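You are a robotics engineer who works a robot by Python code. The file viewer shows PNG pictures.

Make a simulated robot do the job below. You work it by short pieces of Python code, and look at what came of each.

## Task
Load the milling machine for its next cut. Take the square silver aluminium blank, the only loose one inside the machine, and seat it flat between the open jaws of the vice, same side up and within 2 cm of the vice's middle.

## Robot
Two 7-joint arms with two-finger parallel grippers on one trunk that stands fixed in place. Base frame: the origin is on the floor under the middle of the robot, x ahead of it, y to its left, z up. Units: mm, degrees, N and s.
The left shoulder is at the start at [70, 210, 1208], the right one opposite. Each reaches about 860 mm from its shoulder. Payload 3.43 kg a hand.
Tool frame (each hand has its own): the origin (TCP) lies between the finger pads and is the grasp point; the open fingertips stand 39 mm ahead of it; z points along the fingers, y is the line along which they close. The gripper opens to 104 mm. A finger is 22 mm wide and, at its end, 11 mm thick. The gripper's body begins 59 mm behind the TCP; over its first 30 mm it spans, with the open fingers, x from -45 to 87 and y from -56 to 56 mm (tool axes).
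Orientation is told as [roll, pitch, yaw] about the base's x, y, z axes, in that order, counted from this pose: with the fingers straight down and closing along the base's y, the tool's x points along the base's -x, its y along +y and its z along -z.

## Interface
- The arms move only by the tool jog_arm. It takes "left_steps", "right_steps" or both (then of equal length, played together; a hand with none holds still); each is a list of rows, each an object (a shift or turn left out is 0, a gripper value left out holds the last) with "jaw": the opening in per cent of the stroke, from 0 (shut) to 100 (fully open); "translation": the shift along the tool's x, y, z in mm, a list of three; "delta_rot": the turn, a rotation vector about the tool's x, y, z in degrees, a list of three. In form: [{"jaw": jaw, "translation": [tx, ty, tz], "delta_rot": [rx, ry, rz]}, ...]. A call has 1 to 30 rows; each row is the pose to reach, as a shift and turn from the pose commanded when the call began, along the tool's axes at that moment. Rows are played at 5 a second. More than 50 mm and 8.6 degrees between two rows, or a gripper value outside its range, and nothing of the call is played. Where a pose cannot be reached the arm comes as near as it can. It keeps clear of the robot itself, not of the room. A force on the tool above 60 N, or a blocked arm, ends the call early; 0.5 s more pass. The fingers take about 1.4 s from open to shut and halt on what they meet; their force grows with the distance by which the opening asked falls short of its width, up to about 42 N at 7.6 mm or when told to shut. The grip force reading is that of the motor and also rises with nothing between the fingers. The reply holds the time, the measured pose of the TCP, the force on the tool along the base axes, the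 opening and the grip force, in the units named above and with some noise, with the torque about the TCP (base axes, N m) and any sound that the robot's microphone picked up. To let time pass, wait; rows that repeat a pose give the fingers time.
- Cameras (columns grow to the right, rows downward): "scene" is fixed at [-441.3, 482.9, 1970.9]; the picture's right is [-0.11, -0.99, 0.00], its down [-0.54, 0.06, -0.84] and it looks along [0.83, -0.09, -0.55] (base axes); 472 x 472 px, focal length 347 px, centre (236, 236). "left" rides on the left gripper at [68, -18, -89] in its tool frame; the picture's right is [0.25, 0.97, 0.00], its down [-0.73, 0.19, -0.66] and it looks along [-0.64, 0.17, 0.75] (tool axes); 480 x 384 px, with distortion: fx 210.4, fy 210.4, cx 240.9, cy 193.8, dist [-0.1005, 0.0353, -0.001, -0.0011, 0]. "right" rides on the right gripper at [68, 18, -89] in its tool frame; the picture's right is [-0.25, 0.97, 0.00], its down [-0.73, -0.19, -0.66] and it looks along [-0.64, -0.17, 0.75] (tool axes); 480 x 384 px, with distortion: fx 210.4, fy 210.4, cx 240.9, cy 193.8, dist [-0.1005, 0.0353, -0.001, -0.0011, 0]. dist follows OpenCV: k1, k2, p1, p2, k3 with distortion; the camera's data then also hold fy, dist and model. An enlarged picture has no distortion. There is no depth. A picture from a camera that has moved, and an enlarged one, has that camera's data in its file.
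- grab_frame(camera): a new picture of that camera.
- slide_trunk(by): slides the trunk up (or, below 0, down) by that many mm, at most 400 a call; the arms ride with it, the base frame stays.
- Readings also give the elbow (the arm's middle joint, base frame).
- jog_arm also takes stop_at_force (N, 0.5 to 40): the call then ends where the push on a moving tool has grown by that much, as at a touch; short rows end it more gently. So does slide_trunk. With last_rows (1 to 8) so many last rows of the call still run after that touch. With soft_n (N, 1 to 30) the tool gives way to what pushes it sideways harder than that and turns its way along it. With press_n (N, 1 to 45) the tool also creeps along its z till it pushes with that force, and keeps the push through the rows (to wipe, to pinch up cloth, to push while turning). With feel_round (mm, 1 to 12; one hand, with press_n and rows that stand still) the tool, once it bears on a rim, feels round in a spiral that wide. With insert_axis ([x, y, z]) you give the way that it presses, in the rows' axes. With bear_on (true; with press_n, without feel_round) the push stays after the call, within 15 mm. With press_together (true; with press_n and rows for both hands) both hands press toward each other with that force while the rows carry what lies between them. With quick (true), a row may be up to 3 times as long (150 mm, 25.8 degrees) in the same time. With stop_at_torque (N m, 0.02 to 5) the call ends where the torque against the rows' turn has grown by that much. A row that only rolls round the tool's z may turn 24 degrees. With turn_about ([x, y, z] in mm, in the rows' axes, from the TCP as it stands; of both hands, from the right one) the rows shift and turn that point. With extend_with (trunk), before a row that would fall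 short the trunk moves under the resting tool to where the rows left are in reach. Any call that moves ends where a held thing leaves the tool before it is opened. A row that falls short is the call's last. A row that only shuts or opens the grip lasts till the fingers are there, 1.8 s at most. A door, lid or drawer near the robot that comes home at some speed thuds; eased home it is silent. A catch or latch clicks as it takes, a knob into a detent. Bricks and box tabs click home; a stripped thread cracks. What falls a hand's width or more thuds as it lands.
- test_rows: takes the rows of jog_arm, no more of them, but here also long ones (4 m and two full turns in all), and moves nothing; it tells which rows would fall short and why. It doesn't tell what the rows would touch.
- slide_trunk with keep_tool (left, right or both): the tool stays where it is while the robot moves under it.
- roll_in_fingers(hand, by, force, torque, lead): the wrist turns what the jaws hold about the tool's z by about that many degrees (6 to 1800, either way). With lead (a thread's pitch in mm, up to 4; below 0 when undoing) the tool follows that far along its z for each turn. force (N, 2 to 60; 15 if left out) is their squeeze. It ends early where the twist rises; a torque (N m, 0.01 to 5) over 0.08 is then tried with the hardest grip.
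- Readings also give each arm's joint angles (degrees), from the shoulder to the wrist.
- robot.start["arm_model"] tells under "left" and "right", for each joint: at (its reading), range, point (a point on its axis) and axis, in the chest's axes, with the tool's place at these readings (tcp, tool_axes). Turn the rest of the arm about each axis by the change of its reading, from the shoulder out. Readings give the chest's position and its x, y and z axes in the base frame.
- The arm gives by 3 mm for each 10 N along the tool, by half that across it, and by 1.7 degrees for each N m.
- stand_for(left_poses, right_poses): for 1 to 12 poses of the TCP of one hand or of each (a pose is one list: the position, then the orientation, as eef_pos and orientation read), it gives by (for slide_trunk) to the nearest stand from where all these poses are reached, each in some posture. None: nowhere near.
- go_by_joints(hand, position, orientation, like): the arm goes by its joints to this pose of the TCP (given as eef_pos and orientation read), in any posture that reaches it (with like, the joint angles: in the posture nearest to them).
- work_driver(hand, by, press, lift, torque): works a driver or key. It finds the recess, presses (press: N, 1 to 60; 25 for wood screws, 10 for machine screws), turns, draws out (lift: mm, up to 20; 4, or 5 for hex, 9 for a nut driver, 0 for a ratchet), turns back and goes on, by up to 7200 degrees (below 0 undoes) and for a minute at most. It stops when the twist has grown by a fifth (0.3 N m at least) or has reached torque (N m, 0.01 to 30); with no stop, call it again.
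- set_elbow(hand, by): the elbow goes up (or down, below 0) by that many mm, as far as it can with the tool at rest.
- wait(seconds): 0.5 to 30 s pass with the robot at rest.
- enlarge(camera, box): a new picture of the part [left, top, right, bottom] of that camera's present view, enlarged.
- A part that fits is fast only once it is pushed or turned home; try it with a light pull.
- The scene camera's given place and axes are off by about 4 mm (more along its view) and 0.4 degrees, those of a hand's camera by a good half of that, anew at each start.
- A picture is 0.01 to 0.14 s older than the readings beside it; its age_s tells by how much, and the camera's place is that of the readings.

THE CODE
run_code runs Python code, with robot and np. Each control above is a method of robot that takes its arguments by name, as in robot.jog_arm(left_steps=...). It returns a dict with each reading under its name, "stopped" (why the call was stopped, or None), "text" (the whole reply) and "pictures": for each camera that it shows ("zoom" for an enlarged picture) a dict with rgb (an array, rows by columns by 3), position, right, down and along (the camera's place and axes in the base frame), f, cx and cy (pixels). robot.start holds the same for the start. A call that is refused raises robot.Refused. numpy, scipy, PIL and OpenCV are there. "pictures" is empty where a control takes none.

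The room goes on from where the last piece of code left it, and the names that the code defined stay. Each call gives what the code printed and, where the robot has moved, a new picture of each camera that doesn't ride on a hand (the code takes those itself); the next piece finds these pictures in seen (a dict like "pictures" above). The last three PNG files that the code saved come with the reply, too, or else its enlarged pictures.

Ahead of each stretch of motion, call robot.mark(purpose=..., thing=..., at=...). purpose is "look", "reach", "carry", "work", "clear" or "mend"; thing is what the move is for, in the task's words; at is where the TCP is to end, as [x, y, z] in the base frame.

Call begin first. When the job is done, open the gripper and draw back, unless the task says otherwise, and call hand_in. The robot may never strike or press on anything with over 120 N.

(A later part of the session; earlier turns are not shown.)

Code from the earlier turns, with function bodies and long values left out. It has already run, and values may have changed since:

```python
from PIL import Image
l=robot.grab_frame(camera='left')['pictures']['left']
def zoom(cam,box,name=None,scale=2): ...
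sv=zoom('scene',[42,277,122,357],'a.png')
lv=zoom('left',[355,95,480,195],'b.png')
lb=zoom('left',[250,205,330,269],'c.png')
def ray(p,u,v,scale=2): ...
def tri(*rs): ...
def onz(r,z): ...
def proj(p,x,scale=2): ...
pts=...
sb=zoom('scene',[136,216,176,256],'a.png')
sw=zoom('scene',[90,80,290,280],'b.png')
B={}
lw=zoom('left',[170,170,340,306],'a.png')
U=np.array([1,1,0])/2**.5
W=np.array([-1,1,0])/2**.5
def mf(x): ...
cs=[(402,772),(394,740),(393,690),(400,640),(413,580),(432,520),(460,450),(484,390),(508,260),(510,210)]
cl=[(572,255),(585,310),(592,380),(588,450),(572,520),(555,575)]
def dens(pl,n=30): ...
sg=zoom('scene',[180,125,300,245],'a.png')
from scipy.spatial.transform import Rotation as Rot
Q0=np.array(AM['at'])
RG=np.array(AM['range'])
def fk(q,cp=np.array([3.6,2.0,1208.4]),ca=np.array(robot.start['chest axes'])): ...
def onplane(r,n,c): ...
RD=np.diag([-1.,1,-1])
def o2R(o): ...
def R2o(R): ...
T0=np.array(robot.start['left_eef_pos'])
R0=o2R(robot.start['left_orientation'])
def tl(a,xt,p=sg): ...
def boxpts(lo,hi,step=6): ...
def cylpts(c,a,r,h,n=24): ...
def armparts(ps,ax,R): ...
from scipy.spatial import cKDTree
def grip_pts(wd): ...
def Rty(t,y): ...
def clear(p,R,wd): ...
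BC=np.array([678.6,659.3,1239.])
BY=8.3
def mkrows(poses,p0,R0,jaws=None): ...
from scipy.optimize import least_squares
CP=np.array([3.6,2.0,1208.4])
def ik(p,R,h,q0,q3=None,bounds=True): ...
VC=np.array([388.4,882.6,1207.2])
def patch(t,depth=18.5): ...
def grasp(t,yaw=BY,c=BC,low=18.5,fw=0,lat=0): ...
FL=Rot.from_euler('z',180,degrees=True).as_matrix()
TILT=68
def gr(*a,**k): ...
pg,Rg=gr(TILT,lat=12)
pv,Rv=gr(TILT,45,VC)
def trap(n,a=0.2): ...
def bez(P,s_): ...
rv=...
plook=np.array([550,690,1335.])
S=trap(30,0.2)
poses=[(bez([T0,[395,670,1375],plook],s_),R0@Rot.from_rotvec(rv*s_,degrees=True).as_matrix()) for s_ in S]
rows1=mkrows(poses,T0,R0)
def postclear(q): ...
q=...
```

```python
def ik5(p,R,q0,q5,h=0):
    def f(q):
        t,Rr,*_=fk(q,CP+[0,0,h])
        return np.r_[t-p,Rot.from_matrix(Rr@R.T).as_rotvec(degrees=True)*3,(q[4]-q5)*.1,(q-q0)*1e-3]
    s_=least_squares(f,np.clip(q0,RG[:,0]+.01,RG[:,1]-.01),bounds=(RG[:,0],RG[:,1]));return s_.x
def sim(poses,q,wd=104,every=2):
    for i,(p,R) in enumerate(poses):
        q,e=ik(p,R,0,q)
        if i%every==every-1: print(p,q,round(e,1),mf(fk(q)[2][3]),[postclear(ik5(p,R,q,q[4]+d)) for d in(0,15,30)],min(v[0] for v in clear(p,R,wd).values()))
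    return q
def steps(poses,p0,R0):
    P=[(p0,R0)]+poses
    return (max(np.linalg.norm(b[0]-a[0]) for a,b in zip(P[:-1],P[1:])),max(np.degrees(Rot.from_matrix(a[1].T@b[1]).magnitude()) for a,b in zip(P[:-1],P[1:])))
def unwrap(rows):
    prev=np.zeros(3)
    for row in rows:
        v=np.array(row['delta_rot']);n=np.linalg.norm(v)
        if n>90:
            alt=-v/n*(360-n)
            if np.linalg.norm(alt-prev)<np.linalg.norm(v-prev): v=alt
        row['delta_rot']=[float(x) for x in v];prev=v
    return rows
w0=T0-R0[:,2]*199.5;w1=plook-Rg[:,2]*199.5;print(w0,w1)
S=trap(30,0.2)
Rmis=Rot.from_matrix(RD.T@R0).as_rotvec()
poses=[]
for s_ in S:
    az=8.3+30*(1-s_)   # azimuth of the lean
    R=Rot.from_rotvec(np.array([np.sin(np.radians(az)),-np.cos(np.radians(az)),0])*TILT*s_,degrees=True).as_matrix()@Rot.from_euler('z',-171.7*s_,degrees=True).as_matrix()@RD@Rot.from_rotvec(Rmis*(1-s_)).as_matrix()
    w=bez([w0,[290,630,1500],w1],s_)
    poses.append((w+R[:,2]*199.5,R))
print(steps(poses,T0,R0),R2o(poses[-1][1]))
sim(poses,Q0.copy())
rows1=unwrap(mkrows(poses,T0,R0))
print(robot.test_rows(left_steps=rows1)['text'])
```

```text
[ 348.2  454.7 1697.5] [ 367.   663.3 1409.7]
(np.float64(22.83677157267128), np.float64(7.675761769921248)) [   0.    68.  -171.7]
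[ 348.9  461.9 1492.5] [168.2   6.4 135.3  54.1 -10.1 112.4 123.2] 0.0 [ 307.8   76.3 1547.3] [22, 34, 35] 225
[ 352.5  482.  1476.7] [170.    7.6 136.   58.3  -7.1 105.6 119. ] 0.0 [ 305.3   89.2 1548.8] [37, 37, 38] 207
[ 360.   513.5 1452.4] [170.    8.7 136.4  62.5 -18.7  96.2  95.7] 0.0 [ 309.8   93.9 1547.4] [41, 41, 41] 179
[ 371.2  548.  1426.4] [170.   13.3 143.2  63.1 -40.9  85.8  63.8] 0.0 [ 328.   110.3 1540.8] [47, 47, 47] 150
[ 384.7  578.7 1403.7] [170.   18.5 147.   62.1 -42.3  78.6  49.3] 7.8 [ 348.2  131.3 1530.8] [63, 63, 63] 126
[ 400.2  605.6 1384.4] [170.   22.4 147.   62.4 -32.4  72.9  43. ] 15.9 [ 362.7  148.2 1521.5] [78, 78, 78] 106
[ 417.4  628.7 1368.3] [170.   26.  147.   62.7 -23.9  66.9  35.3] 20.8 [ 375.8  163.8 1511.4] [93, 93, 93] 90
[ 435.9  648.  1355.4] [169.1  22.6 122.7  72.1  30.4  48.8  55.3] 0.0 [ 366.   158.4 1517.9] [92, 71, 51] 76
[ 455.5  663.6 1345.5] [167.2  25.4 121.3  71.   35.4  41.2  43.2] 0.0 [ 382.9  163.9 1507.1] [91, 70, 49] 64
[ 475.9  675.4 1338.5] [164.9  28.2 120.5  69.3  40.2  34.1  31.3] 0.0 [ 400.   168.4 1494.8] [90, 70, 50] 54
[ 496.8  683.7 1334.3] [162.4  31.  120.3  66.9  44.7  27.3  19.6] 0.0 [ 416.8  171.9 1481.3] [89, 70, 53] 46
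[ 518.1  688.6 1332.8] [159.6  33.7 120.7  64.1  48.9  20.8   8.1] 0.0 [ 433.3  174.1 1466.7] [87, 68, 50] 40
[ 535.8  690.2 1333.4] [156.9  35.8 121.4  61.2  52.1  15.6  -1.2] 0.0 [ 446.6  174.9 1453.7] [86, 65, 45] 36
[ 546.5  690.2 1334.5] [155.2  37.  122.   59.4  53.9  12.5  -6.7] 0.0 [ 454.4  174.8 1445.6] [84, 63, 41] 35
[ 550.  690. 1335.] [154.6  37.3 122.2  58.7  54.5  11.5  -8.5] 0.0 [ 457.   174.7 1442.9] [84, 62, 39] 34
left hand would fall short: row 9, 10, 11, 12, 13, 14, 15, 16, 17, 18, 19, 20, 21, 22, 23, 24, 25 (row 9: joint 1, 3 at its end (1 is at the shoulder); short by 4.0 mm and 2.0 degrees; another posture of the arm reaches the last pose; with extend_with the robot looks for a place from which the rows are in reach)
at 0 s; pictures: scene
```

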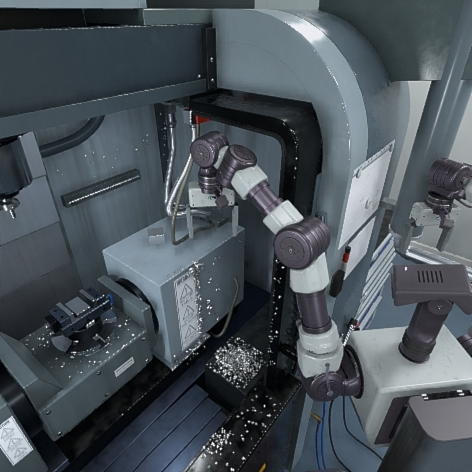

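```python
ql,e=ik(plook,Rg,0,np.array([154,37,122,58,54,11,-8.]),124);print(ql,e)
t00,R00,*_=fk(Q0);dR0=Rot.from_matrix(R0@R00.T).as_rotvec()
cands={}
for nm,dq in {'lin':np.zeros(7),'lead':np.array([0,7,0,0,6,0,0.]),'lead2':np.array([-3,12,-2,0,10,0,0.])}.items():
    poses=[]
    for s_ in S:
        t,R,*_=fk(bez([Q0,(Q0+ql)/2+dq,ql],s_));R=Rot.from_matrix(R).as_matrix()
        poses.append((t+(T0-t00)*(1-s_),Rot.from_rotvec(dR0*(1-s_)).as_matrix()@R))
    print(nm,steps(poses,T0,R0));sim(poses,Q0.copy(),every=3)
    rows=unwrap(mkrows(poses,T0,R0));cands[nm]=(poses,rows)
    print(robot.test_rows(left_steps=rows)['text'])
```

```text
[155.8  37.8 124.   59.4  52.5  12.9 -10.3] 2.7523780896004144e-06
lin (np.float64(22.738137836430045), np.float64(7.96212282235102))
[ 353.7  471.3 1491.3] [167.3   7.2 134.8  52.8  -7.9 111.5 121.6] 0.0 [ 314.7   76.7 1545.1] [24, 41, 41] 216
[ 372.6  517.2 1471.5] [166.6  10.6 133.8  53.3   1.6 102.  112.2] 0.0 [ 331.5   89.2 1539.4] [30, 47, 61] 173
[ 401.2  570.8 1445.4] [164.7  14.8 130.9  53.4  13.9  89.7  98.5] 0.0 [ 355.1  102.4 1529.1] [43, 53, 64] 126
[ 432.6  614.3 1419.9] [162.3  18.7 127.4  53.   25.3  76.9  83.8] 0.0 [ 378.8  113.  1516.1] [49, 52, 62] 92
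[ 464.7  647.  1395.6] [159.6  22.5 123.7  52.5  35.4  63.3  68.3] 0.0 [ 401.4  121.9 1501.2] [52, 52, 62] 68
[ 495.   669.1 1373.7] [156.7  26.  120.2  52.3  43.8  48.9  51.9] 0.0 [ 421.7  129.8 1485.3] [58, 52, 62] 53
[ 520.8  681.9 1355.6] [154.   29.2 117.5  52.8  50.7  34.   34.7] 0.0 [ 439.2  137.6 1469.3] [64, 57, 56] 42
[ 539.9  687.8 1342.5] [151.8  32.5 115.8  54.1  56.4  19.4  16.7] 0.0 [ 453.7  146.9 1453.5] [69, 54, 44] 36
[ 548.4  689.6 1336.3] [150.5  35.  115.2  55.3  60.4   8.9   2.9] 0.0 [ 462.9  155.4 1441.7] [73, 52, 40] 34
[ 550.  690. 1335.] [150.1  35.9 115.1  55.7  61.7   5.6  -1.8] 0.0 [ 465.7  158.6 1437.7] [74, 52, 39] 34
every row is in reach
lead (np.float64(25.217352934059), np.float64(8.055399836784638))
[ 353.2  473.8 1489.4] [167.3   7.6 134.8  52.8  -7.7 111.5 121.5] 0.0 [ 316.5   78.3 1544.5] [24, 42, 42] 215
[ 371.2  525.4 1463.4] [166.4  12.  133.7  53.3   2.2 102.1 111.6] 0.0 [ 337.8   95.4 1537. ] [36, 52, 67] 172
[ 398.9  582.8 1429. ] [164.7  17.3 131.1  53.4  14.9  89.7  97.4] 0.0 [ 365.1  113.6 1523.8] [54, 62, 72] 126
[ 429.5  626.7 1397.1] [162.3  22.  127.9  53.1  26.5  76.9  82.5] 0.0 [ 390.1  127.5 1508.2] [62, 65, 73] 92
[ 460.8  657.5 1369.7] [159.7  26.  124.6  52.7  36.7  63.3  67. ] 0.0 [ 412.2  137.8 1491.8] [68, 67, 73] 72
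[ 490.5  676.8 1348.8] [156.9  29.3 121.3  52.6  45.1  49.   50.8] 0.0 [ 430.6  145.1 1475.7] [70, 66, 70] 57
[ 516.3  686.8 1335.8] [154.2  31.9 118.5  53.1  51.8  34.2  33.7] 0.0 [ 445.3  150.3 1461.2] [72, 63, 62] 46
[ 536.6  690.2 1331.3] [152.   34.1 116.6  54.3  56.9  19.7  15.9] 0.0 [ 456.6  154.8 1448.7] [73, 58, 48] 38
[ 547.3  690.3 1333.4] [150.8  35.5 115.7  55.5  60.3   9.3   2.4] 0.0 [ 463.2  158.3 1440.6] [74, 54, 41] 35
[ 550.  690. 1335.] [150.4  36.  115.5  55.9  61.3   5.9  -2.2] 0.0 [ 465.1  159.5 1438.1] [74, 52, 39] 34
every row is in reach
lead2 (np.float64(27.9928844202711), np.float64(8.021687399584357))
[ 353.4  476.  1487.2] [167.1   7.9 134.6  52.8  -7.5 111.5 121.4] 0.0 [ 318.5   78.8 1543.9] [23, 43, 43] 214
[ 371.   532.9 1454.1] [165.7  13.1 133.2  53.3   2.7 102.1 111.2] 0.0 [ 344.9   97.5 1533.9] [38, 55, 69] 170
[ 397.4  594.1 1410.6] [163.5  19.2 130.5  53.4  15.6  89.7  96.8] 0.0 [ 376.2  117.7 1517.4] [56, 64, 74] 126
[ 426.1  639.1 1371.4] [160.9  24.3 127.3  53.1  27.3  76.9  81.7] 0.0 [ 402.8  133.3 1499.1] [66, 69, 75] 99
[ 455.6  669.1 1340.2] [158.2  28.5 124.1  52.8  37.6  63.3  66.2] 0.0 [ 424.4  144.7 1481.1] [71, 71, 75] 80
[ 484.5  686.5 1319.7] [155.5  31.7 121.   52.7  46.1  49.   50. ] 0.0 [ 441.1  152.1 1464.9] [74, 70, 73] 65
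[ 510.9  694.  1311.8] [153.2  33.9 118.4  53.2  52.6  34.3  33.2] 0.0 [ 453.   156.3 1452.2] [74, 66, 65] 52
[ 533.2  694.4 1317.1] [151.4  35.2 116.5  54.4  57.5  19.8  15.7] 0.0 [ 460.8  158.4 1443.2] [74, 60, 50] 42
[ 546.4  691.4 1329.4] [150.5  35.8 115.6  55.5  60.5   9.3   2.4] 0.0 [ 464.4  159.2 1439. ] [74, 54, 42] 36
[ 550.  690. 1335.] [150.3  36.  115.4  55.8  61.4   5.9  -2.1] 0.0 [ 465.3  159.3 1438. ] [74, 52, 39] 34
every row is in reach
at 0 s; pictures: scene
```

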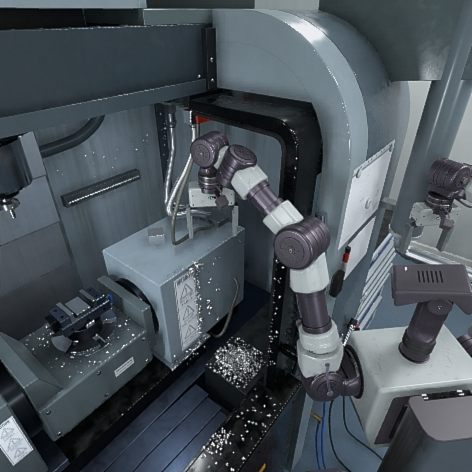

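```python
robot.mark(purpose='reach',thing='square silver aluminium blank',at=[float(x) for x in pg])
res=robot.jog_arm(left_steps=cands['lead'][1]);print(res['text'])
cmd=cands['lead'][0][-1]
l1=robot.grab_frame(camera='left')['pictures']['left']
Image.fromarray(l1['rgb']).resize((960,768),Image.LANCZOS).save('a.png')
print(proj(l1,BC+[0,0,20],1),proj(l1,[575,584,1320],1))
```

```text
time_s: 7.3
left_eef_pos: [548.6, 690.6, 1336.3]
left_orientation: [-0.2, 68.2, -171.6]
left_force: [-0.9, -0.7, -1.1]
left_moment: [-0.02, -0.03, 0.0]
left_width: 104.0
left_grip_force: 0.1
left_joint angles: [150.6, 35.3, 114.0, 56.3, 62.2, 4.9, -1.6]
left_elbow: [215.5, 435.9, 1438.8]
right_eef_pos: [319.3, -145.1, 1421.9]
right_orientation: [-0.1, 0.2, 0.1]
right_force: [0.8, 0.1, -0.3]
right_moment: [-0.03, 0.01, 0.02]
right_width: 104.1
right_grip_force: 0.1
right_joint angles: [169.5, 22.5, -140.7, 88.2, 72.9, 115.1, -70.3]
right_elbow: [154.2, -324.3, 1535.0]
left joints allow a turn about the tool's z of: [200.0, -200.0]
trunk travel left (down, up): [-703.0, 237.0]
chest position: [2.9, 0.9, 1208.0]
chest axes: [[1.0, 0.0, -0.0026], [0.0, 1.0, -0.0015], [0.0026, 0.0015, 1.0]]
[276.2 133.4] [383.6 213.4]
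at 7 s; pictures: scene, a.png
```

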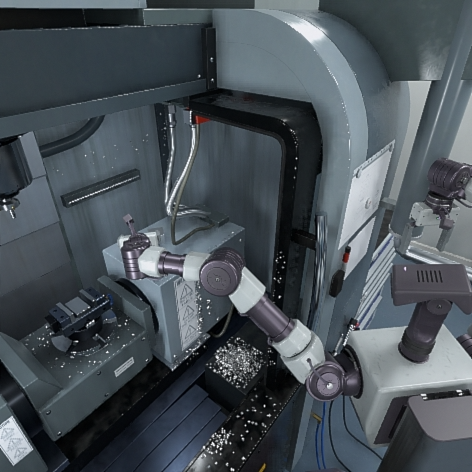

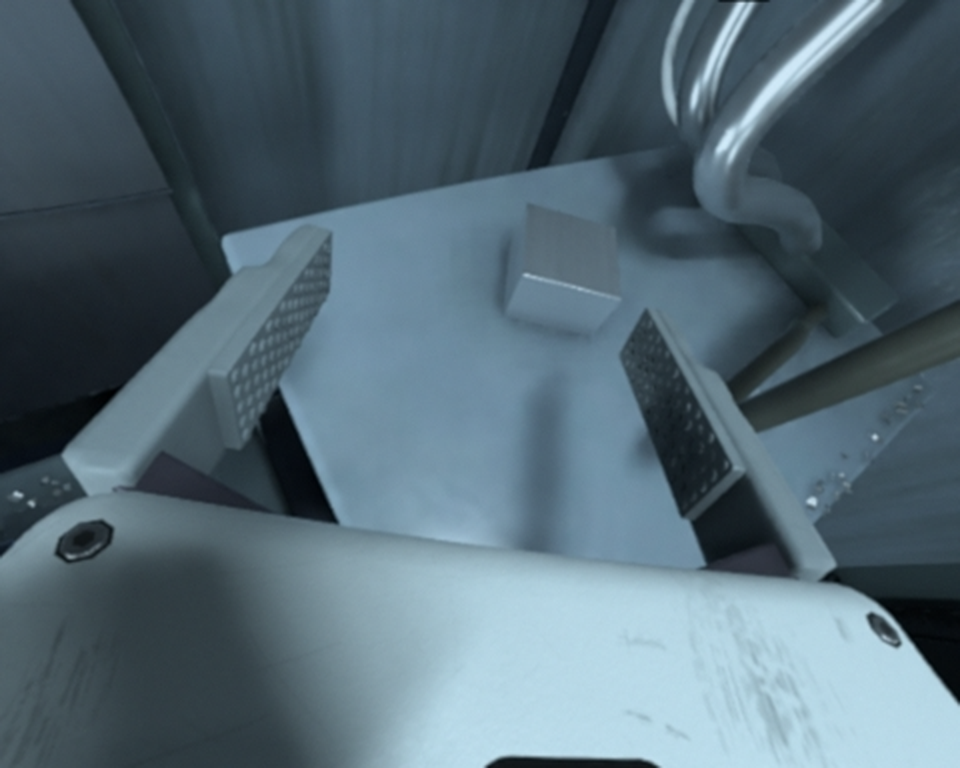

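```python
st1=res
b1=zoom('left',[225,90,335,178],'a.png')
c1=zoom('left',[290,110,480,262],'b.png')
f1=zoom('left',[90,85,350,293],'c.png')
for k in ('BL','BR','FR','FL','bFL'): print(k,proj(b1,B[k]))
for z in (1320,1350,1370): print(proj(c1,[575,584,z]))
```

```text
BL [288.5 106.4]
BR [668.1 213.6]
FR [687.9 528.7]
FL [265.7 418.8]
bFL [183.4 596.1]
[427.9 510.1]
[619.6 428.1]
[799.2 351.2]
at 7 s; pictures: a.png, b.png, c.png
```

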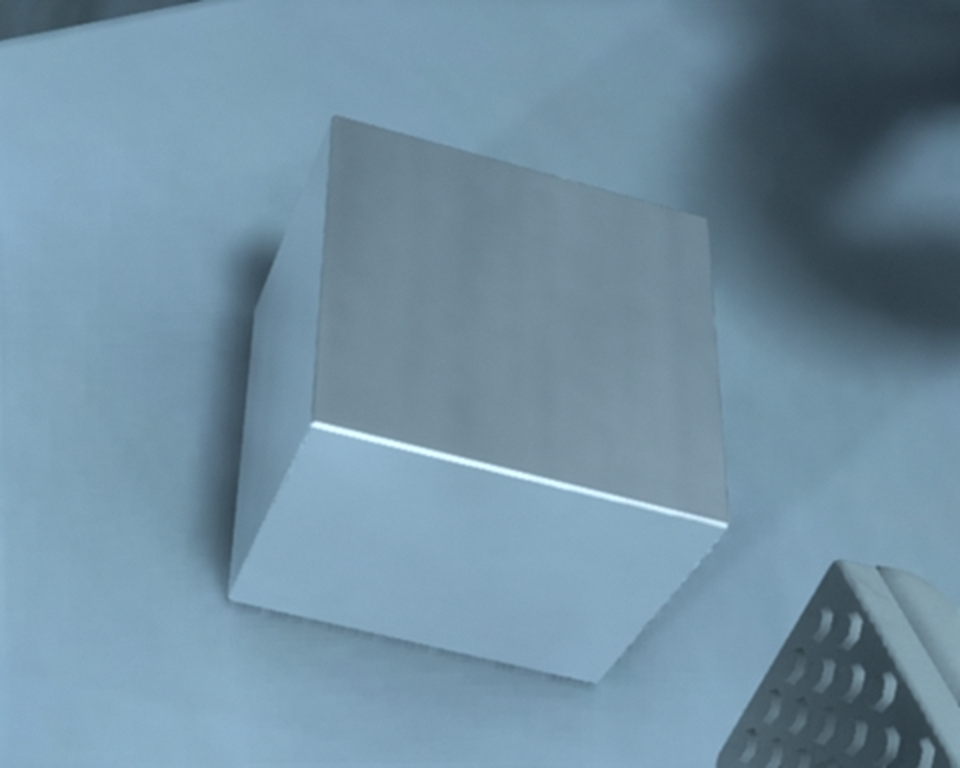

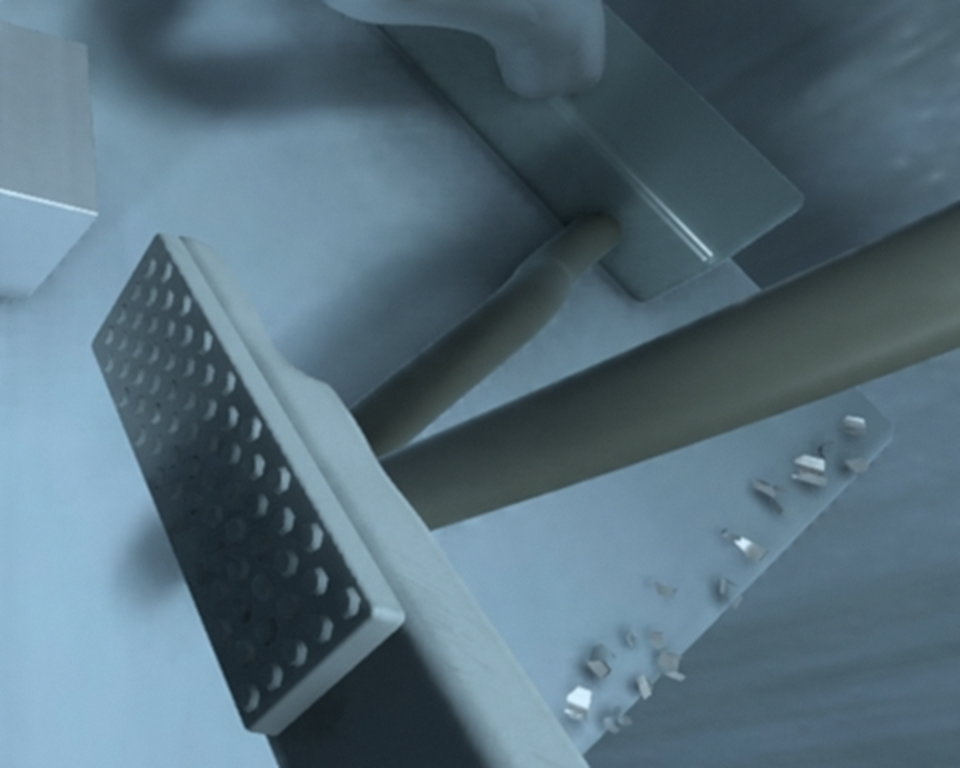

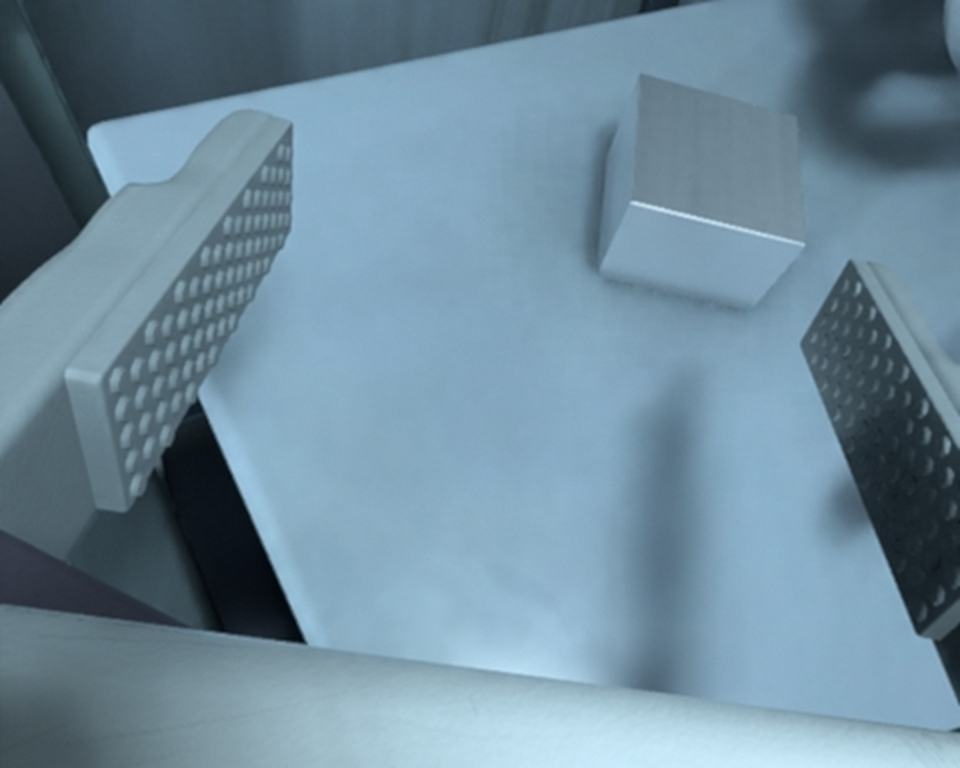

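```python
def pose_of(r_): return np.array(r_['left_eef_pos'],float),o2R(r_['left_orientation'])
HP={0:(T0,R0),1:pose_of(st1)}
def adj(p,x,key):
    p=dict(p)
    if key=='s': dt=x['st'];dR=Rot.from_rotvec(x['sr'],degrees=True).as_matrix()
    else:
        R=HP[key][1];dt=R@x['ht']+x['pt%d'%key];dR=Rot.from_rotvec(R@x['hr']+x['pr%d'%key],degrees=True).as_matrix()
    p['position']=p['position']+dt
    for k in('right','down','along'):p[k]=dR@p[k]
    return p
def Rz(a): return Rot.from_euler('z',float(a),degrees=True).as_matrix()
def blank(x,a,b,c): return x['bc']+Rz(x['by'][0])@np.array([a*x['bs'][0]/2,b*x['bs'][0]/2,c*x['bs'][1]])
def vice(x,k):
    d=x['vd'] # seat len, seat wid, jaw len, gap, jaw thick, jaw height
    a=1 if k[1]=='B' else -1
    if k[0]=='s': v=[a*d[0]/2,(1 if k[2]=='L' else -1)*d[1]/2,0]
    else: v=[a*d[2]/2,(1 if k[0]=='l' else -1)*(d[3]/2+(d[4] if k[2]=='O' else 0)),d[5]]
    return x['vc']+Rz(x['vy'][0])@np.array(v)
OBS=[]  # (picture,key,pixel,pointfn,sigma px)
for k,(a,b) in pts.items():
    OBS+=[(sv,'s',a,lambda x,k=k:vice(x,k),2.5),(lv,0,b,lambda x,k=k:vice(x,k),2.5)]
def addb(pic,key,dd,sg_):
    for c,px in dd.items(): OBS.append((pic,key,px,lambda x,c=c:blank(x,*c),sg_))
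addb(sb,'s',{(1,1,1):(271,306),(1,-1,1):(630,259),(-1,-1,1):(661,446),(-1,1,1):(292,494),(-1,1,0):(322,694),(-1,-1,0):(686,643)},3)
addb(lb,0,{(-1,1,1):(588,385),(1,1,1):(517,538),(-1,1,0):(556,249)},3)
addb(b1,1,{(1,1,1):(332,115),(1,-1,1):(708,218),(-1,-1,1):(728,526),(-1,1,1):(313,425),(-1,1,0):(228,599),(-1,-1,0):(596,683),(1,1,0):(254,312)},2.5)
for a,yy in (((89.5,893),57.3),((432.5,874),-57.3)): OBS.append((sg,'s',a,lambda x,yy=yy:T0+x['pt0']+R0@np.array([10,yy,38.5]),4))
# camera in tool frame (mean of readings)
for pic,key in((l,0),(l1,1)):
    p_,R_=HP[key];print(R_.T@(pic['position']-p_),[np.round(R_.T@pic[k],4).tolist() for k in('right','down','along')])
def toolcam(pic,key,x):
    p_,R_=HP[key];p=dict(pic);dR=Rot.from_rotvec(x['hr'],degrees=True).as_matrix()
    p['position']=R_.T@(pic['position']-p_)+x['ht']
    for k in('right','down','along'):p[k]=dR@R_.T@pic[k]
    return p
PAD=[(f1,(292,123),(1,-1,0)),(f1,(291,226),(-1,-1,0)),(f1,(103,376),(1,-1,1)),(f1,(127,513),(-1,-1,1)),(c1,(160,233),(1,1,0)),(c1,(91,345),(-1,1,0)),(c1,(373,608),(1,1,1)),(c1,(248,732),(-1,1,1))]
PR={'st':([0,0,0],[5,4,4]),'sr':([0,0,0],.35),'ht':([0,0,0],2.5),'hr':([0,0,0],.25),'pt0':([0,0,0],.6),'pr0':([0,0,0],.12),'pt1':([0,0,0],.6),'pr1':([0,0,0],.12),
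'bc':(BC,100),'by':([8.3],50),'bs':([57,37],50),'vc':(VC,100),'vy':([45],50),'vd':([71.5,43,75,65,11,14.5],50),'pad':([11,52.5,39,-25],[.5,.6,.6,30])}
def solve():
    keys=list(PR);sz=[len(PR[k][0]) for k in keys];x0=np.concatenate([np.array(PR[k][0],float) for k in keys]);sd_=np.concatenate([np.ones(n)*PR[k][1] for k,n in zip(keys,sz)])
    def un(v): return dict(zip(keys,np.split(v,np.cumsum(sz)[:-1])))
    def f(v):
        x=un(v);e=[(proj(adj(p,x,key),fn(x))-px)/s_ for p,key,px,fn,s_ in OBS]
        for p,px,(a,b,c) in PAD: e.append((proj(toolcam(p,1,x),[a*x['pad'][0],b*x['pad'][1],x['pad'][2+c]])-px)/2.5)
        return np.r_[np.concatenate(e),(v-x0)/sd_]
    s_=least_squares(f,x0);C=np.sqrt(np.diag(np.linalg.inv(s_.jac.T@s_.jac)))
    for k in keys: print(k,np.round(un(s_.x)[k],2).tolist(),np.round(un(C)[k],2).tolist())
    print('chi2',2*s_.cost,len(s_.fun)-len(x0),np.abs(s_.fun).max())
    return un(s_.x),s_
X,s_=solve()
print(s_.fun[:2*len(OBS)+16].reshape(-1,2)[24:].T)
for b in [(450,480),(620,415),(800,340)]:
    for pic,key,pl in((sw,'s',cs),(lw,0,cl)):
        best=min(((tri(ray(adj(pic,X,key),*a),ray(adj(c1,X,1),*b)),a) for a in dens(pl)),key=lambda t:t[0][1][0]);print(key,best)
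```

```text
[ 68.2 -18.5 -91.3] [[0.254, 0.9673, 0.0012], [-0.7275, 0.1918, -0.6587], [-0.6373, 0.1665, 0.7524]]
[ 68.8 -17.3 -88.9] [[0.2536, 0.9673, -0.0007], [-0.7297, 0.1908, -0.6565], [-0.635, 0.167, 0.7543]]
st [1.84, 0.07, -0.57] [3.59, 2.66, 2.93]
sr [-0.18, 0.05, -0.04] [0.14, 0.12, 0.13]
ht [-1.79, -2.79, 2.09] [0.63, 0.37, 1.25]
hr [0.2, -0.12, 0.03] [0.11, 0.12, 0.12]
pt0 [-0.15, 0.04, -0.05] [0.58, 0.57, 0.57]
pr0 [-0.03, 0.03, 0.06] [0.1, 0.1, 0.1]
pt1 [0.13, -0.04, 0.06] [0.58, 0.58, 0.57]
pr1 [0.01, -0.0, -0.02] [0.11, 0.11, 0.11]
bc [683.03, 656.88, 1234.24] [1.77, 0.72, 1.78]
by [8.6] [0.23]
bs [56.8, 37.59] [0.37, 0.34]
vc [391.05, 880.03, 1202.52] [1.48, 1.54, 2.25]
vy [45.23] [0.2]
vd [71.36, 43.14, 75.7, 64.98, 11.07, 14.79] [0.73, 0.46, 0.56, 0.49, 0.3, 0.37]
pad [10.66, 52.82, 39.03, -30.12] [0.16, 0.48, 0.56, 0.85]
chi2 26.79063812296965 100 1.6868118834296753
[[ 0.1 -0.3  0.1 -0.4  0.3  0.4  0.7 -0.  -0.5  0.3 -0.8  0.6 -0.3  0.2
   0.   0.2  0.6 -0.9  0.5 -0.1 -0.5  0.3 -1.2 -0.3  1.  -0.4]
 [ 0.3  0.3 -0.6  0.3  0.1 -0.2  0.2  0.2 -0.5  0.1  0.5  0.2 -0.7  0.1
   0.1 -0.4  0.   0.  -0.8  1.7  0.  -0.8  0.1  0.2  1.  -0.9]]
s ((array([ 582.8,  583. , 1317.7]), [0.0, 0.0]), array([393.8, 731.4]))
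0 ((array([ 582.3,  583.5, 1317.9]), [0.2, 0.2]), array([586.2, 322.1]))
s ((array([ 582.6,  581. , 1343. ]), [0.1, 0.1]), array([393.2, 702.1]))
0 ((array([ 581.8,  582. , 1343.6]), [0.2, 0.2]), array([591.8, 377.6]))
s ((array([ 584.2,  578.2, 1362.5]), [0.2, 0.2]), array([394.7, 677.9]))
0 ((array([ 583.6,  579.3, 1363.3]), [0.1, 0.1]), array([589.2, 428.3]))
at 7 s; pictures: none, as the robot has not moved
```

```python
g=robot.grab_frame(camera='left');print(g['text']);print(g['pictures']['left']['position'],l1['position'],b1['position'],c1['position'])
CT=np.array([68,-18,-89.]);CA=np.array([[0.2538,0.9673,0.0],[-0.7286,0.1913,-0.6576],[-0.6362,0.1668,0.7533]])
def pose_from_cam(pic):
    M=np.array([pic['right'],pic['down'],pic['along']]);R=Rot.from_matrix(M.T@CA).as_matrix()
    return pic['position']-R@CT,R
HP={0:pose_from_cam(l),1:pose_from_cam(b1)}
for k in HP: print(HP[k][0],R2o(HP[k][1]))
print(fk(st1['left_joint angles'],st1['chest position'],np.array(st1['chest axes']))[0])
for k in('pt0','pt1'):PR[k]=([0,0,0],1.0)
X,s_=solve()
```

```text
taken
[ 489.7  699.1 1433.2] [ 489.7  699.1 1433.2] [ 489.7  699.1 1433.2] [ 489.7  699.1 1433.2]
[ 347.8  454.5 1500.4] [ 0.1  0.  -0.1]
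[ 549.3  690.  1337.1] [  -0.2   68.3 -171.6]
[ 546.   688.4 1339.4]
st [2.06, 0.04, -0.86] [3.72, 2.77, 3.02]
sr [-0.16, 0.03, -0.06] [0.14, 0.12, 0.14]
ht [-0.71, -2.03, 2.09] [0.64, 0.37, 1.26]
hr [0.21, -0.15, 0.1] [0.11, 0.13, 0.12]
pt0 [-0.03, -0.13, 0.14] [0.93, 0.88, 0.89]
pr0 [-0.04, -0.02, 0.02] [0.1, 0.1, 0.1]
pt1 [-0.05, 0.13, -0.08] [0.94, 0.92, 0.91]
pr1 [0.02, 0.02, -0.01] [0.11, 0.11, 0.12]
bc [682.84, 656.57, 1235.12] [1.99, 0.96, 1.96]
by [8.56] [0.23]
bs [56.72, 37.57] [0.38, 0.35]
vc [391.32, 879.77, 1203.29] [1.62, 1.67, 2.38]
vy [45.18] [0.21]
vd [71.36, 43.09, 75.71, 64.89, 11.05, 14.77] [0.74, 0.46, 0.57, 0.5, 0.3, 0.37]
pad [10.68, 52.89, 38.87, -30.3] [0.16, 0.48, 0.57, 0.86]
chi2 24.882344461476364 100 1.6101889444775792
at 7 s; pictures: none, as the robot has not moved
```

```python
BC=np.array([682.9,656.7,1234.8]);BY=8.6;VC=np.array([391.2,879.9,1203.0]);VY=45.1
swa=adj(sw,X,'s')
cable=np.array([onplane(ray(swa,*a),U,823.5) for a in [(580,687),(510,705),(465,738),(425,765),(402,772)]+cs[1:]]);KC=cKDTree(dens(cable,40))
TILT=70
pg,Rg=gr(TILT,BY,BC,low=19.5,lat=12);print(pg,patch(70,17.5),clear(pg,Rg,104))
def bclear(p,R,wd):
    Xp=np.vstack(list(grip_pts(wd).values()))@R.T+p;L=(Xp-BC-[0,0,18.8])@Rz(BY)
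    return round(np.linalg.norm(np.maximum(0,np.abs(L)-[28.4,28.4,18.8]),axis=1).min(),1)
def slerp(Ra,Rb,s_): return Ra@Rot.from_rotvec(Rot.from_matrix(Ra.T@Rb).as_rotvec()*s_).as_matrix()
Rb=Rz(BY)
S2=trap(14,0.3)
poses2=[(bez([cmd[0],pg+Rb@[-55,16,42],pg+Rb@[-14,0,28],pg],s_),slerp(cmd[1],Rg,min(1,s_*1.4))) for s_ in S2]
for p,R in poses2: print(Rb.T@(p-BC),{k:v[0] for k,v in clear(p,R,104).items()},bclear(p,R,104))
qn=sim(poses2,np.array(st1['left_joint angles']))
rows2=mkrows(poses2,*cmd)
print(robot.test_rows(left_steps=rows2)['text'])
pv,Rv=gr(TILT,VY,VC,low=19.5)
def carry(pg,Rg,pe,Rv,n=24):
    out=[]
    for s_ in trap(n,0.3):
        p=bez([pg,pg+Rb@[-6,4,45],pg+Rb@[-40,150,30],pe+[50,-30,45],pe],s_)
        k=np.clip((s_-0.2)/0.75,0,1);k=k*k*(3-2*k)
        out.append((p,slerp(Rg,Rv,k)))
    return out
pc=carry(pg,Rg,pv+[0,0,35],Rv,16)
for p,R in pc: print(p,mf(p),{k:v[0] for k,v in clear(p,R,57).items()})
sim(pc,qn,57,1)
print(robot.test_rows(left_steps=mkrows(poses2+pc,*cmd))['text'])
```

```text
[ 662.5  665.7 1278. ] 18.862647946964206 {'body': (7, 79), 'cam': (65, 95), 'cyl': (31, 111), 'fing': (24, 32), 'wrist': (62, 170)}
[-124.5   51.9   99.6] {'body': 82, 'cam': 134, 'cyl': 122, 'fing': 37, 'wrist': 179} 74.3
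[-118.8   49.2   98. ] {'body': 76, 'cam': 129, 'cyl': 115, 'fing': 34, 'wrist': 173} 68.6
[-109.6   45.    95.3] {'body': 66, 'cam': 120, 'cyl': 105, 'fing': 30, 'wrist': 162} 59.3
[-97.2  39.4  91.4] {'body': 53, 'cam': 109, 'cyl': 92, 'fing': 25, 'wrist': 148} 47.0
[-83.2  33.3  86.7] {'body': 39, 'cam': 97, 'cyl': 78, 'fing': 19, 'wrist': 132} 33.5
[-70.1  27.8  81.8] {'body': 28, 'cam': 87, 'cyl': 65, 'fing': 13, 'wrist': 118} 22.1
[-58.1  23.1  76.5] {'body': 20, 'cam': 79, 'cyl': 53, 'fing': 9, 'wrist': 104} 14.9
[-47.4  19.1  70.9] {'body': 14, 'cam': 74, 'cyl': 44, 'fing': 5, 'wrist': 92} 10.4
[-38.   16.   64.7] {'body': 11, 'cam': 71, 'cyl': 37, 'fing': 10, 'wrist': 82} 8.3
[-29.9  13.8  58. ] {'body': 9, 'cam': 68, 'cyl': 33, 'fing': 16, 'wrist': 73} 9.8
[-24.4  12.6  51.9] {'body': 8, 'cam': 66, 'cyl': 31, 'fing': 21, 'wrist': 68} 11.0
[-21.1  12.1  47.1] {'body': 7, 'cam': 66, 'cyl': 31, 'fing': 24, 'wrist': 64} 11.5
[-19.4  12.   44.2] {'body': 7, 'cam': 65, 'cyl': 31, 'fing': 24, 'wrist': 63} 11.6
[-18.9  12.   43.2] {'body': 7, 'cam': 65, 'cyl': 31, 'fing': 24, 'wrist': 62} 11.6
[ 558.1  687.6 1332.8] [148.8  35.6 115.6  55.2  61.4   4.6  -1. ] 0.0 [ 468.8  153.2 1435.3] [71, 48, 31] 34
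[ 581.   681.1 1326.2] [145.9  35.1 118.2  54.   59.2   3.3   0.3] 0.0 [ 476.5  141.2 1428.5] [63, 39, 20] 25
[ 609.4  673.7 1316.6] [142.   34.7 121.7  51.7  56.5   2.    2. ] 0.0 [ 486.6  127.4 1417.4] [54, 26, 13] 13
[ 633.2  668.5 1305.7] [138.4  34.7 124.8  49.2  54.    0.9   3.5] 0.0 [ 496.1  116.8 1405. ] [48, 10, 8] 5
[ 651.2  665.8 1292.8] [135.1  35.  127.3  46.8  52.2   0.    4.6] 0.0 [ 504.6  109.6 1392. ] [43, 8, 8] 9
[ 660.2  665.5 1281.9] [133.   35.4 128.7  45.3  51.2  -0.4   5. ] 0.0 [ 510.   106.6 1382.7] [41, 8, 8] 7
[ 662.5  665.7 1278. ] [132.3  35.6 129.1  45.   51.   -0.7   5.1] 0.0 [ 511.7  105.9 1379.8] [41, 8, 8] 7
every row is in reach
[ 662.2  665.9 1279.6] [ 939.1    2.6 1279.6] {'body': 7, 'cam': 66, 'cyl': 31, 'fing': 37, 'wrist': 62}
[ 661.1  667.3 1284.2] [ 939.3    4.4 1284.2] {'body': 9, 'cam': 68, 'cyl': 32, 'fing': 37, 'wrist': 65}
[ 658.   672.  1290.8] [ 940.5    9.8 1290.8] {'body': 14, 'cam': 73, 'cyl': 38, 'fing': 39, 'wrist': 70}
[ 651.3  682.6 1298. ] [ 943.2   22.2 1298. ] {'body': 25, 'cam': 85, 'cyl': 50, 'fing': 45, 'wrist': 82}
[ 638.   701.4 1304.5] [ 947.1   44.8 1304.5] {'body': 46, 'cam': 105, 'cyl': 71, 'fing': 61, 'wrist': 104}
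[ 617.9  725.2 1309. ] [ 949.7   75.9 1309. ] {'body': 70, 'cam': 130, 'cyl': 97, 'fing': 84, 'wrist': 129}
[ 592.   750.5 1311.6] [ 949.3  112.1 1311.6] {'body': 96, 'cam': 156, 'cyl': 125, 'fing': 109, 'wrist': 154}
[ 561.   775.2 1312.7] [ 944.9  151.5 1312.7] {'body': 124, 'cam': 184, 'cyl': 153, 'fing': 137, 'wrist': 178}
[ 526.3  798.  1312.5] [ 936.4  192.1 1312.5] {'body': 153, 'cam': 214, 'cyl': 181, 'fing': 167, 'wrist': 202}
[ 489.5  817.9 1310.6] [ 924.4  232.2 1310.6] {'body': 183, 'cam': 243, 'cyl': 210, 'fing': 197, 'wrist': 225}
[ 452.7  834.7 1306.8] [ 910.3  270.1 1306.8] {'body': 213, 'cam': 273, 'cyl': 239, 'fing': 227, 'wrist': 249}
[ 420.8  847.6 1300.7] [ 896.9  301.8 1300.7] {'body': 240, 'cam': 299, 'cyl': 264, 'fing': 253, 'wrist': 272}
[ 399.2  856.3 1293.8] [ 887.8  323.3 1293.8] {'body': 260, 'cam': 318, 'cyl': 284, 'fing': 273, 'wrist': 290}
[ 386.3  862.1 1287.3] [ 882.7  336.5 1287.3] {'body': 273, 'cam': 330, 'cyl': 297, 'fing': 286, 'wrist': 303}
[ 379.8  865.4 1282.8] [ 880.5  343.4 1282.8] {'body': 279, 'cam': 336, 'cyl': 304, 'fing': 293, 'wrist': 309}
[ 377.9  866.5 1281.2] [ 879.9  345.5 1281.2] {'body': 282, 'cam': 338, 'cyl': 306, 'fing': 295, 'wrist': 311}
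[ 662.2  665.9 1279.6] [132.5  35.6 129.1  44.8  51.   -0.4   5.2] 0.0 [ 511.5  106.4 1380.2] [41, 9, 8] 7
[ 661.1  667.3 1284.2] [132.7  35.9 129.1  43.8  51.2   0.4   5.6] 0.0 [ 511.3  108.7 1380.4] [43, 12, 11] 9
[ 658.   672.  1290.8] [133.   37.  129.3  41.6  51.6   2.    6.3] 0.0 [ 512.   114.9 1378.6] [46, 19, 19] 14
[ 651.3  682.6 1298. ] [133.1  39.5 130.2  37.3  52.3   4.9   7.2] 0.0 [ 514.8  127.9 1371.7] [53, 36, 36] 25
[ 638.   701.4 1304.5] [132.7  43.9 132.9  30.1  53.2  10.    8. ] 0.0 [ 519.4  150.  1356.6] [64, 63, 62] 46
[ 617.9  725.2 1309. ] [134.1  46.5 132.4  27.9  52.7  12.2   8.1] 0.0 [ 518.1  166.1 1352.9] [72, 76, 76] 70
[ 592.   750.5 1311.6] [138.2  45.6 126.9  33.5  50.9   9.7   7.2] 0.0 [ 509.1  172.  1368.8] [76, 68, 67] 96
[ 561.   775.2 1312.7] [142.5  43.3 120.7  41.7  48.    6.    6. ] 0.0 [ 497.1  172.6 1389.8] [77, 56, 56] 124
[ 526.3  798.  1312.5] [145.9  40.9 115.5  49.6  44.6   2.6   5.3] 0.0 [ 485.3  171.3 1408.5] [78, 54, 46] 153
[ 489.5  817.9 1310.6] [148.4  39.  111.2  56.3  41.4  -0.4   5.1] 0.0 [ 474.8  170.5 1423. ] [79, 54, 40] 183
[ 452.7  834.7 1306.8] [150.5  37.9 107.6  61.5  39.   -2.9   5. ] 0.0 [ 466.5  172.3 1432.7] [81, 55, 39] 213
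[ 420.8  847.6 1300.7] [152.2  37.8 104.7  64.9  37.9  -4.8   4.4] 0.0 [ 460.9  178.1 1437.2] [85, 58, 41] 240
[ 399.2  856.3 1293.8] [153.5  38.7 102.7  66.4  38.2  -5.9   3.3] 0.0 [ 458.3  186.6 1437.1] [89, 63, 46] 260
[ 386.3  862.1 1287.3] [154.4  39.9 101.5  66.6  39.1  -6.5   2.1] 0.0 [ 457.5  195.1 1434.6] [94, 67, 50] 273
[ 379.8  865.4 1282.8] [154.8  40.7 100.9  66.5  39.7  -6.8   1.4] 0.0 [ 457.6  200.2 1432.3] [96, 69, 53] 279
[ 377.9  866.5 1281.2] [155.   41.  100.7  66.5  39.8  -6.9   1.2] 0.0 [ 457.7  201.8 1431.4] [97, 70, 54] 282
every row is in reach
at 7 s; pictures: scene
```

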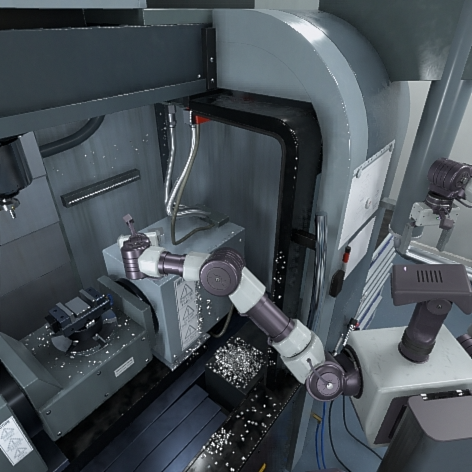

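```python
poses2=[(bez([cmd[0],pg+Rb@[-52,19,45],pg+Rb@[-12,1,33],pg],s_),slerp(cmd[1],Rg,min(1,s_*1.4))) for s_ in S2]
cl_=[(min(v[0] for v in clear(p,R,100).values()),bclear(p,R,100)) for p,R in poses2];print(cl_)
rows2=mkrows(poses2,*cmd,jaws=96)
t_=robot.test_rows(left_steps=rows2)['text'];print(t_)
if 'every row' in t_ and np.min(cl_)>=6:
    robot.mark(purpose='reach',thing='square silver aluminium blank',at=[float(x) for x in pg])
    st2=robot.jog_arm(left_steps=rows2);print(st2['text'],st2['stopped']);cmd=poses2[-1]
    l2=robot.grab_frame(camera='left')['pictures']['left']
    Image.fromarray(l2['rgb']).resize((960,768),Image.LANCZOS).save('a.png')
    b2=zoom('left',[160,100,360,260],'b.png')
    s2=zoom('scene',[125,190,205,270],'c.png')
    HP[2]=pose_from_cam(b2);print(HP[2][0],R2o(HP[2][1]))
    X['pt2']=X['pr2']=np.zeros(3)
    for c in((1,1,1),(1,-1,1),(-1,-1,1),(-1,1,1)):print(c,proj(adj(b2,X,2),blank(X,*c)))
```

```text
[(39, np.float64(74.3)), (37, np.float64(68.5)), (33, np.float64(59.1)), (28, np.float64(47.0)), (23, np.float64(34.1)), (17, np.float64(23.9)), (13, np.float64(17.9)), (9, np.float64(12.5)), (12, np.float64(7.7)), (9, np.float64(7.2)), (8, np.float64(8.7)), (7, np.float64(9.3)), (7, np.float64(9.6)), (7, np.float64(9.6))]
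every row is in reach
time_s: 10.6
left_eef_pos: [662.6, 667.1, 1279.9]
left_orientation: [0.1, 70.2, -171.2]
left_force: [0.1, 0.6, 0.1]
left_moment: [0.04, -0.01, 0.0]
left_width: 100.2
left_grip_force: 0.0
left_joint angles: [131.8, 34.6, 124.5, 44.4, 53.6, -3.6, 8.5]
left_elbow: [288.9, 434.1, 1379.2]
right_eef_pos: [319.6, -144.9, 1421.9]
right_orientation: [-0.1, 0.2, 0.1]
right_force: [-0.2, 0.1, 0.5]
right_moment: [0.01, 0.01, 0.01]
right_width: 104.1
right_grip_force: 0.0
right_joint angles: [169.6, 22.5, -140.4, 88.1, 72.1, 115.3, -70.8]
right_elbow: [152.1, -327.3, 1533.8]
left joints allow a turn about the tool's z of: [360.0, -180.0]
trunk travel left (down, up): [-703.0, 237.0]
chest position: [4.0, 1.7, 1206.9]
chest axes: [[1.0, 0.0, -0.0033], [0.0, 1.0, -0.0015], [0.0033, 0.0015, 1.0]] None
[ 661.4  665.7 1281.5] [   0.    70.3 -171.3]
(1, 1, 1) [311.3 139.2]
(1, -1, 1) [670.3 229.2]
(-1, -1, 1) [695.8 568.3]
(-1, 1, 1) [249.3 483.7]
at 11 s; pictures: scene, a.png, b.png, c.png
```

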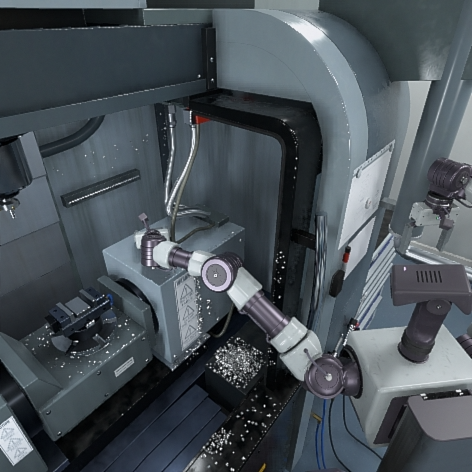

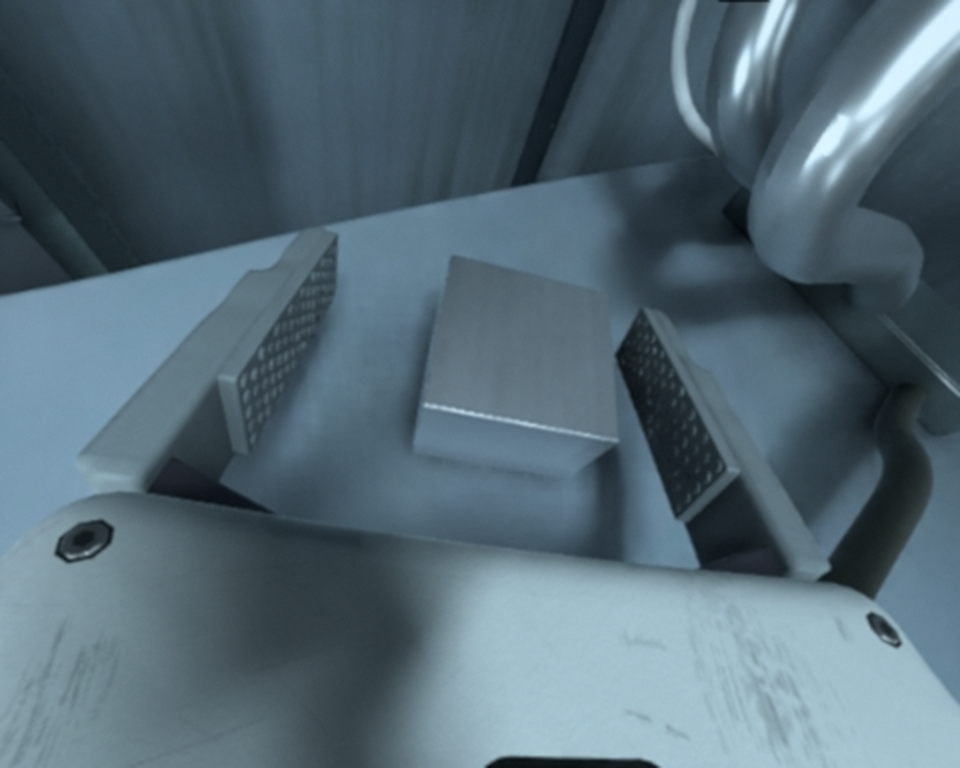

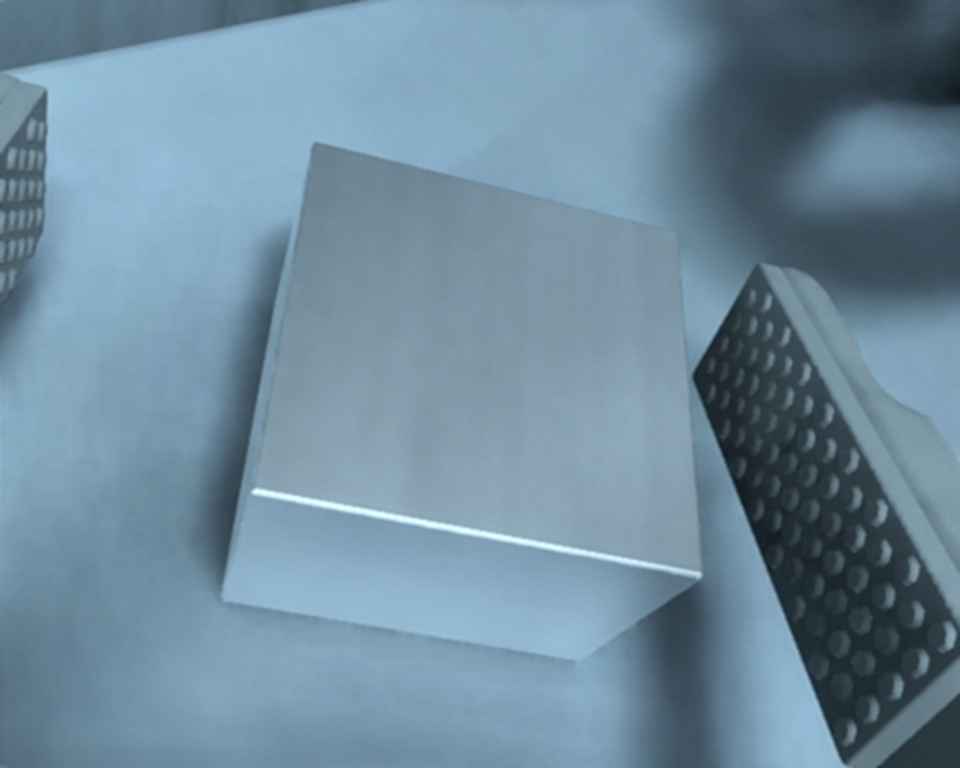

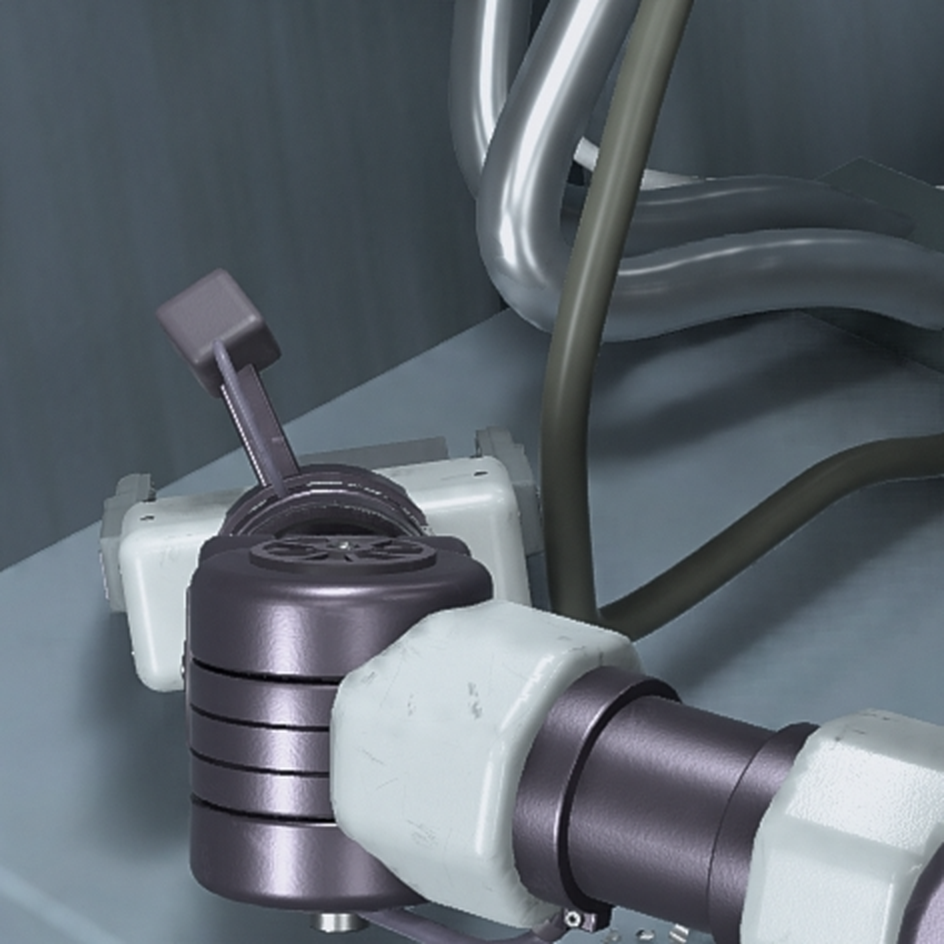

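```python
addb(b2,2,{(1,1,1):(313,141),(1,-1,1):(677,232),(-1,-1,1):(703,576),(-1,1,1):(252,492),(-1,1,0):(221,600),(-1,-1,0):(577,661)},2.5)
PR['pt2']=([0,0,0],1.0);PR['pr2']=([0,0,0],.12)
X,s_=solve()
p2=HP[2][0]+X['pt2'];R2=HP[2][1]
print('TCP rel blank',Rz(X['by'][0]).T@(p2-X['bc']),'low finger corner',Rz(X['by'][0]).T@(p2+R2@[-11,0,39]-X['bc']))
```

```text
st [2.67, 0.02, -1.29] [3.65, 2.75, 2.99]
sr [-0.15, 0.02, -0.06] [0.14, 0.12, 0.13]
ht [-0.72, -2.11, 2.13] [0.63, 0.36, 1.24]
hr [0.18, -0.16, 0.07] [0.11, 0.12, 0.11]
pt0 [-0.03, -0.08, 0.19] [0.92, 0.83, 0.86]
pr0 [-0.04, -0.01, 0.02] [0.1, 0.1, 0.1]
pt1 [-0.44, -0.14, 0.18] [0.79, 0.75, 0.79]
pr1 [0.01, 0.02, -0.03] [0.11, 0.11, 0.11]
bc [681.58, 656.33, 1236.16] [1.46, 0.72, 1.56]
by [8.56] [0.19]
bs [56.51, 37.53] [0.33, 0.31]
vc [390.91, 879.3, 1204.1] [1.49, 1.54, 2.19]
vy [45.2] [0.2]
vd [71.26, 43.03, 75.6, 64.81, 11.04, 14.75] [0.73, 0.46, 0.56, 0.49, 0.3, 0.37]
pad [10.68, 52.88, 38.87, -30.28] [0.16, 0.48, 0.56, 0.85]
pt2 [0.36, 0.22, -0.3] [0.8, 0.71, 0.76]
pr2 [-0.01, 0.0, 0.01] [0.11, 0.11, 0.11]
chi2 27.08625977795906 112 1.5724988391558554
TCP rel blank [-18.2  12.4  45. ] low finger corner [14.8 12.5 21.5]
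at 11 s; pictures: none, as the robot has not moved
```

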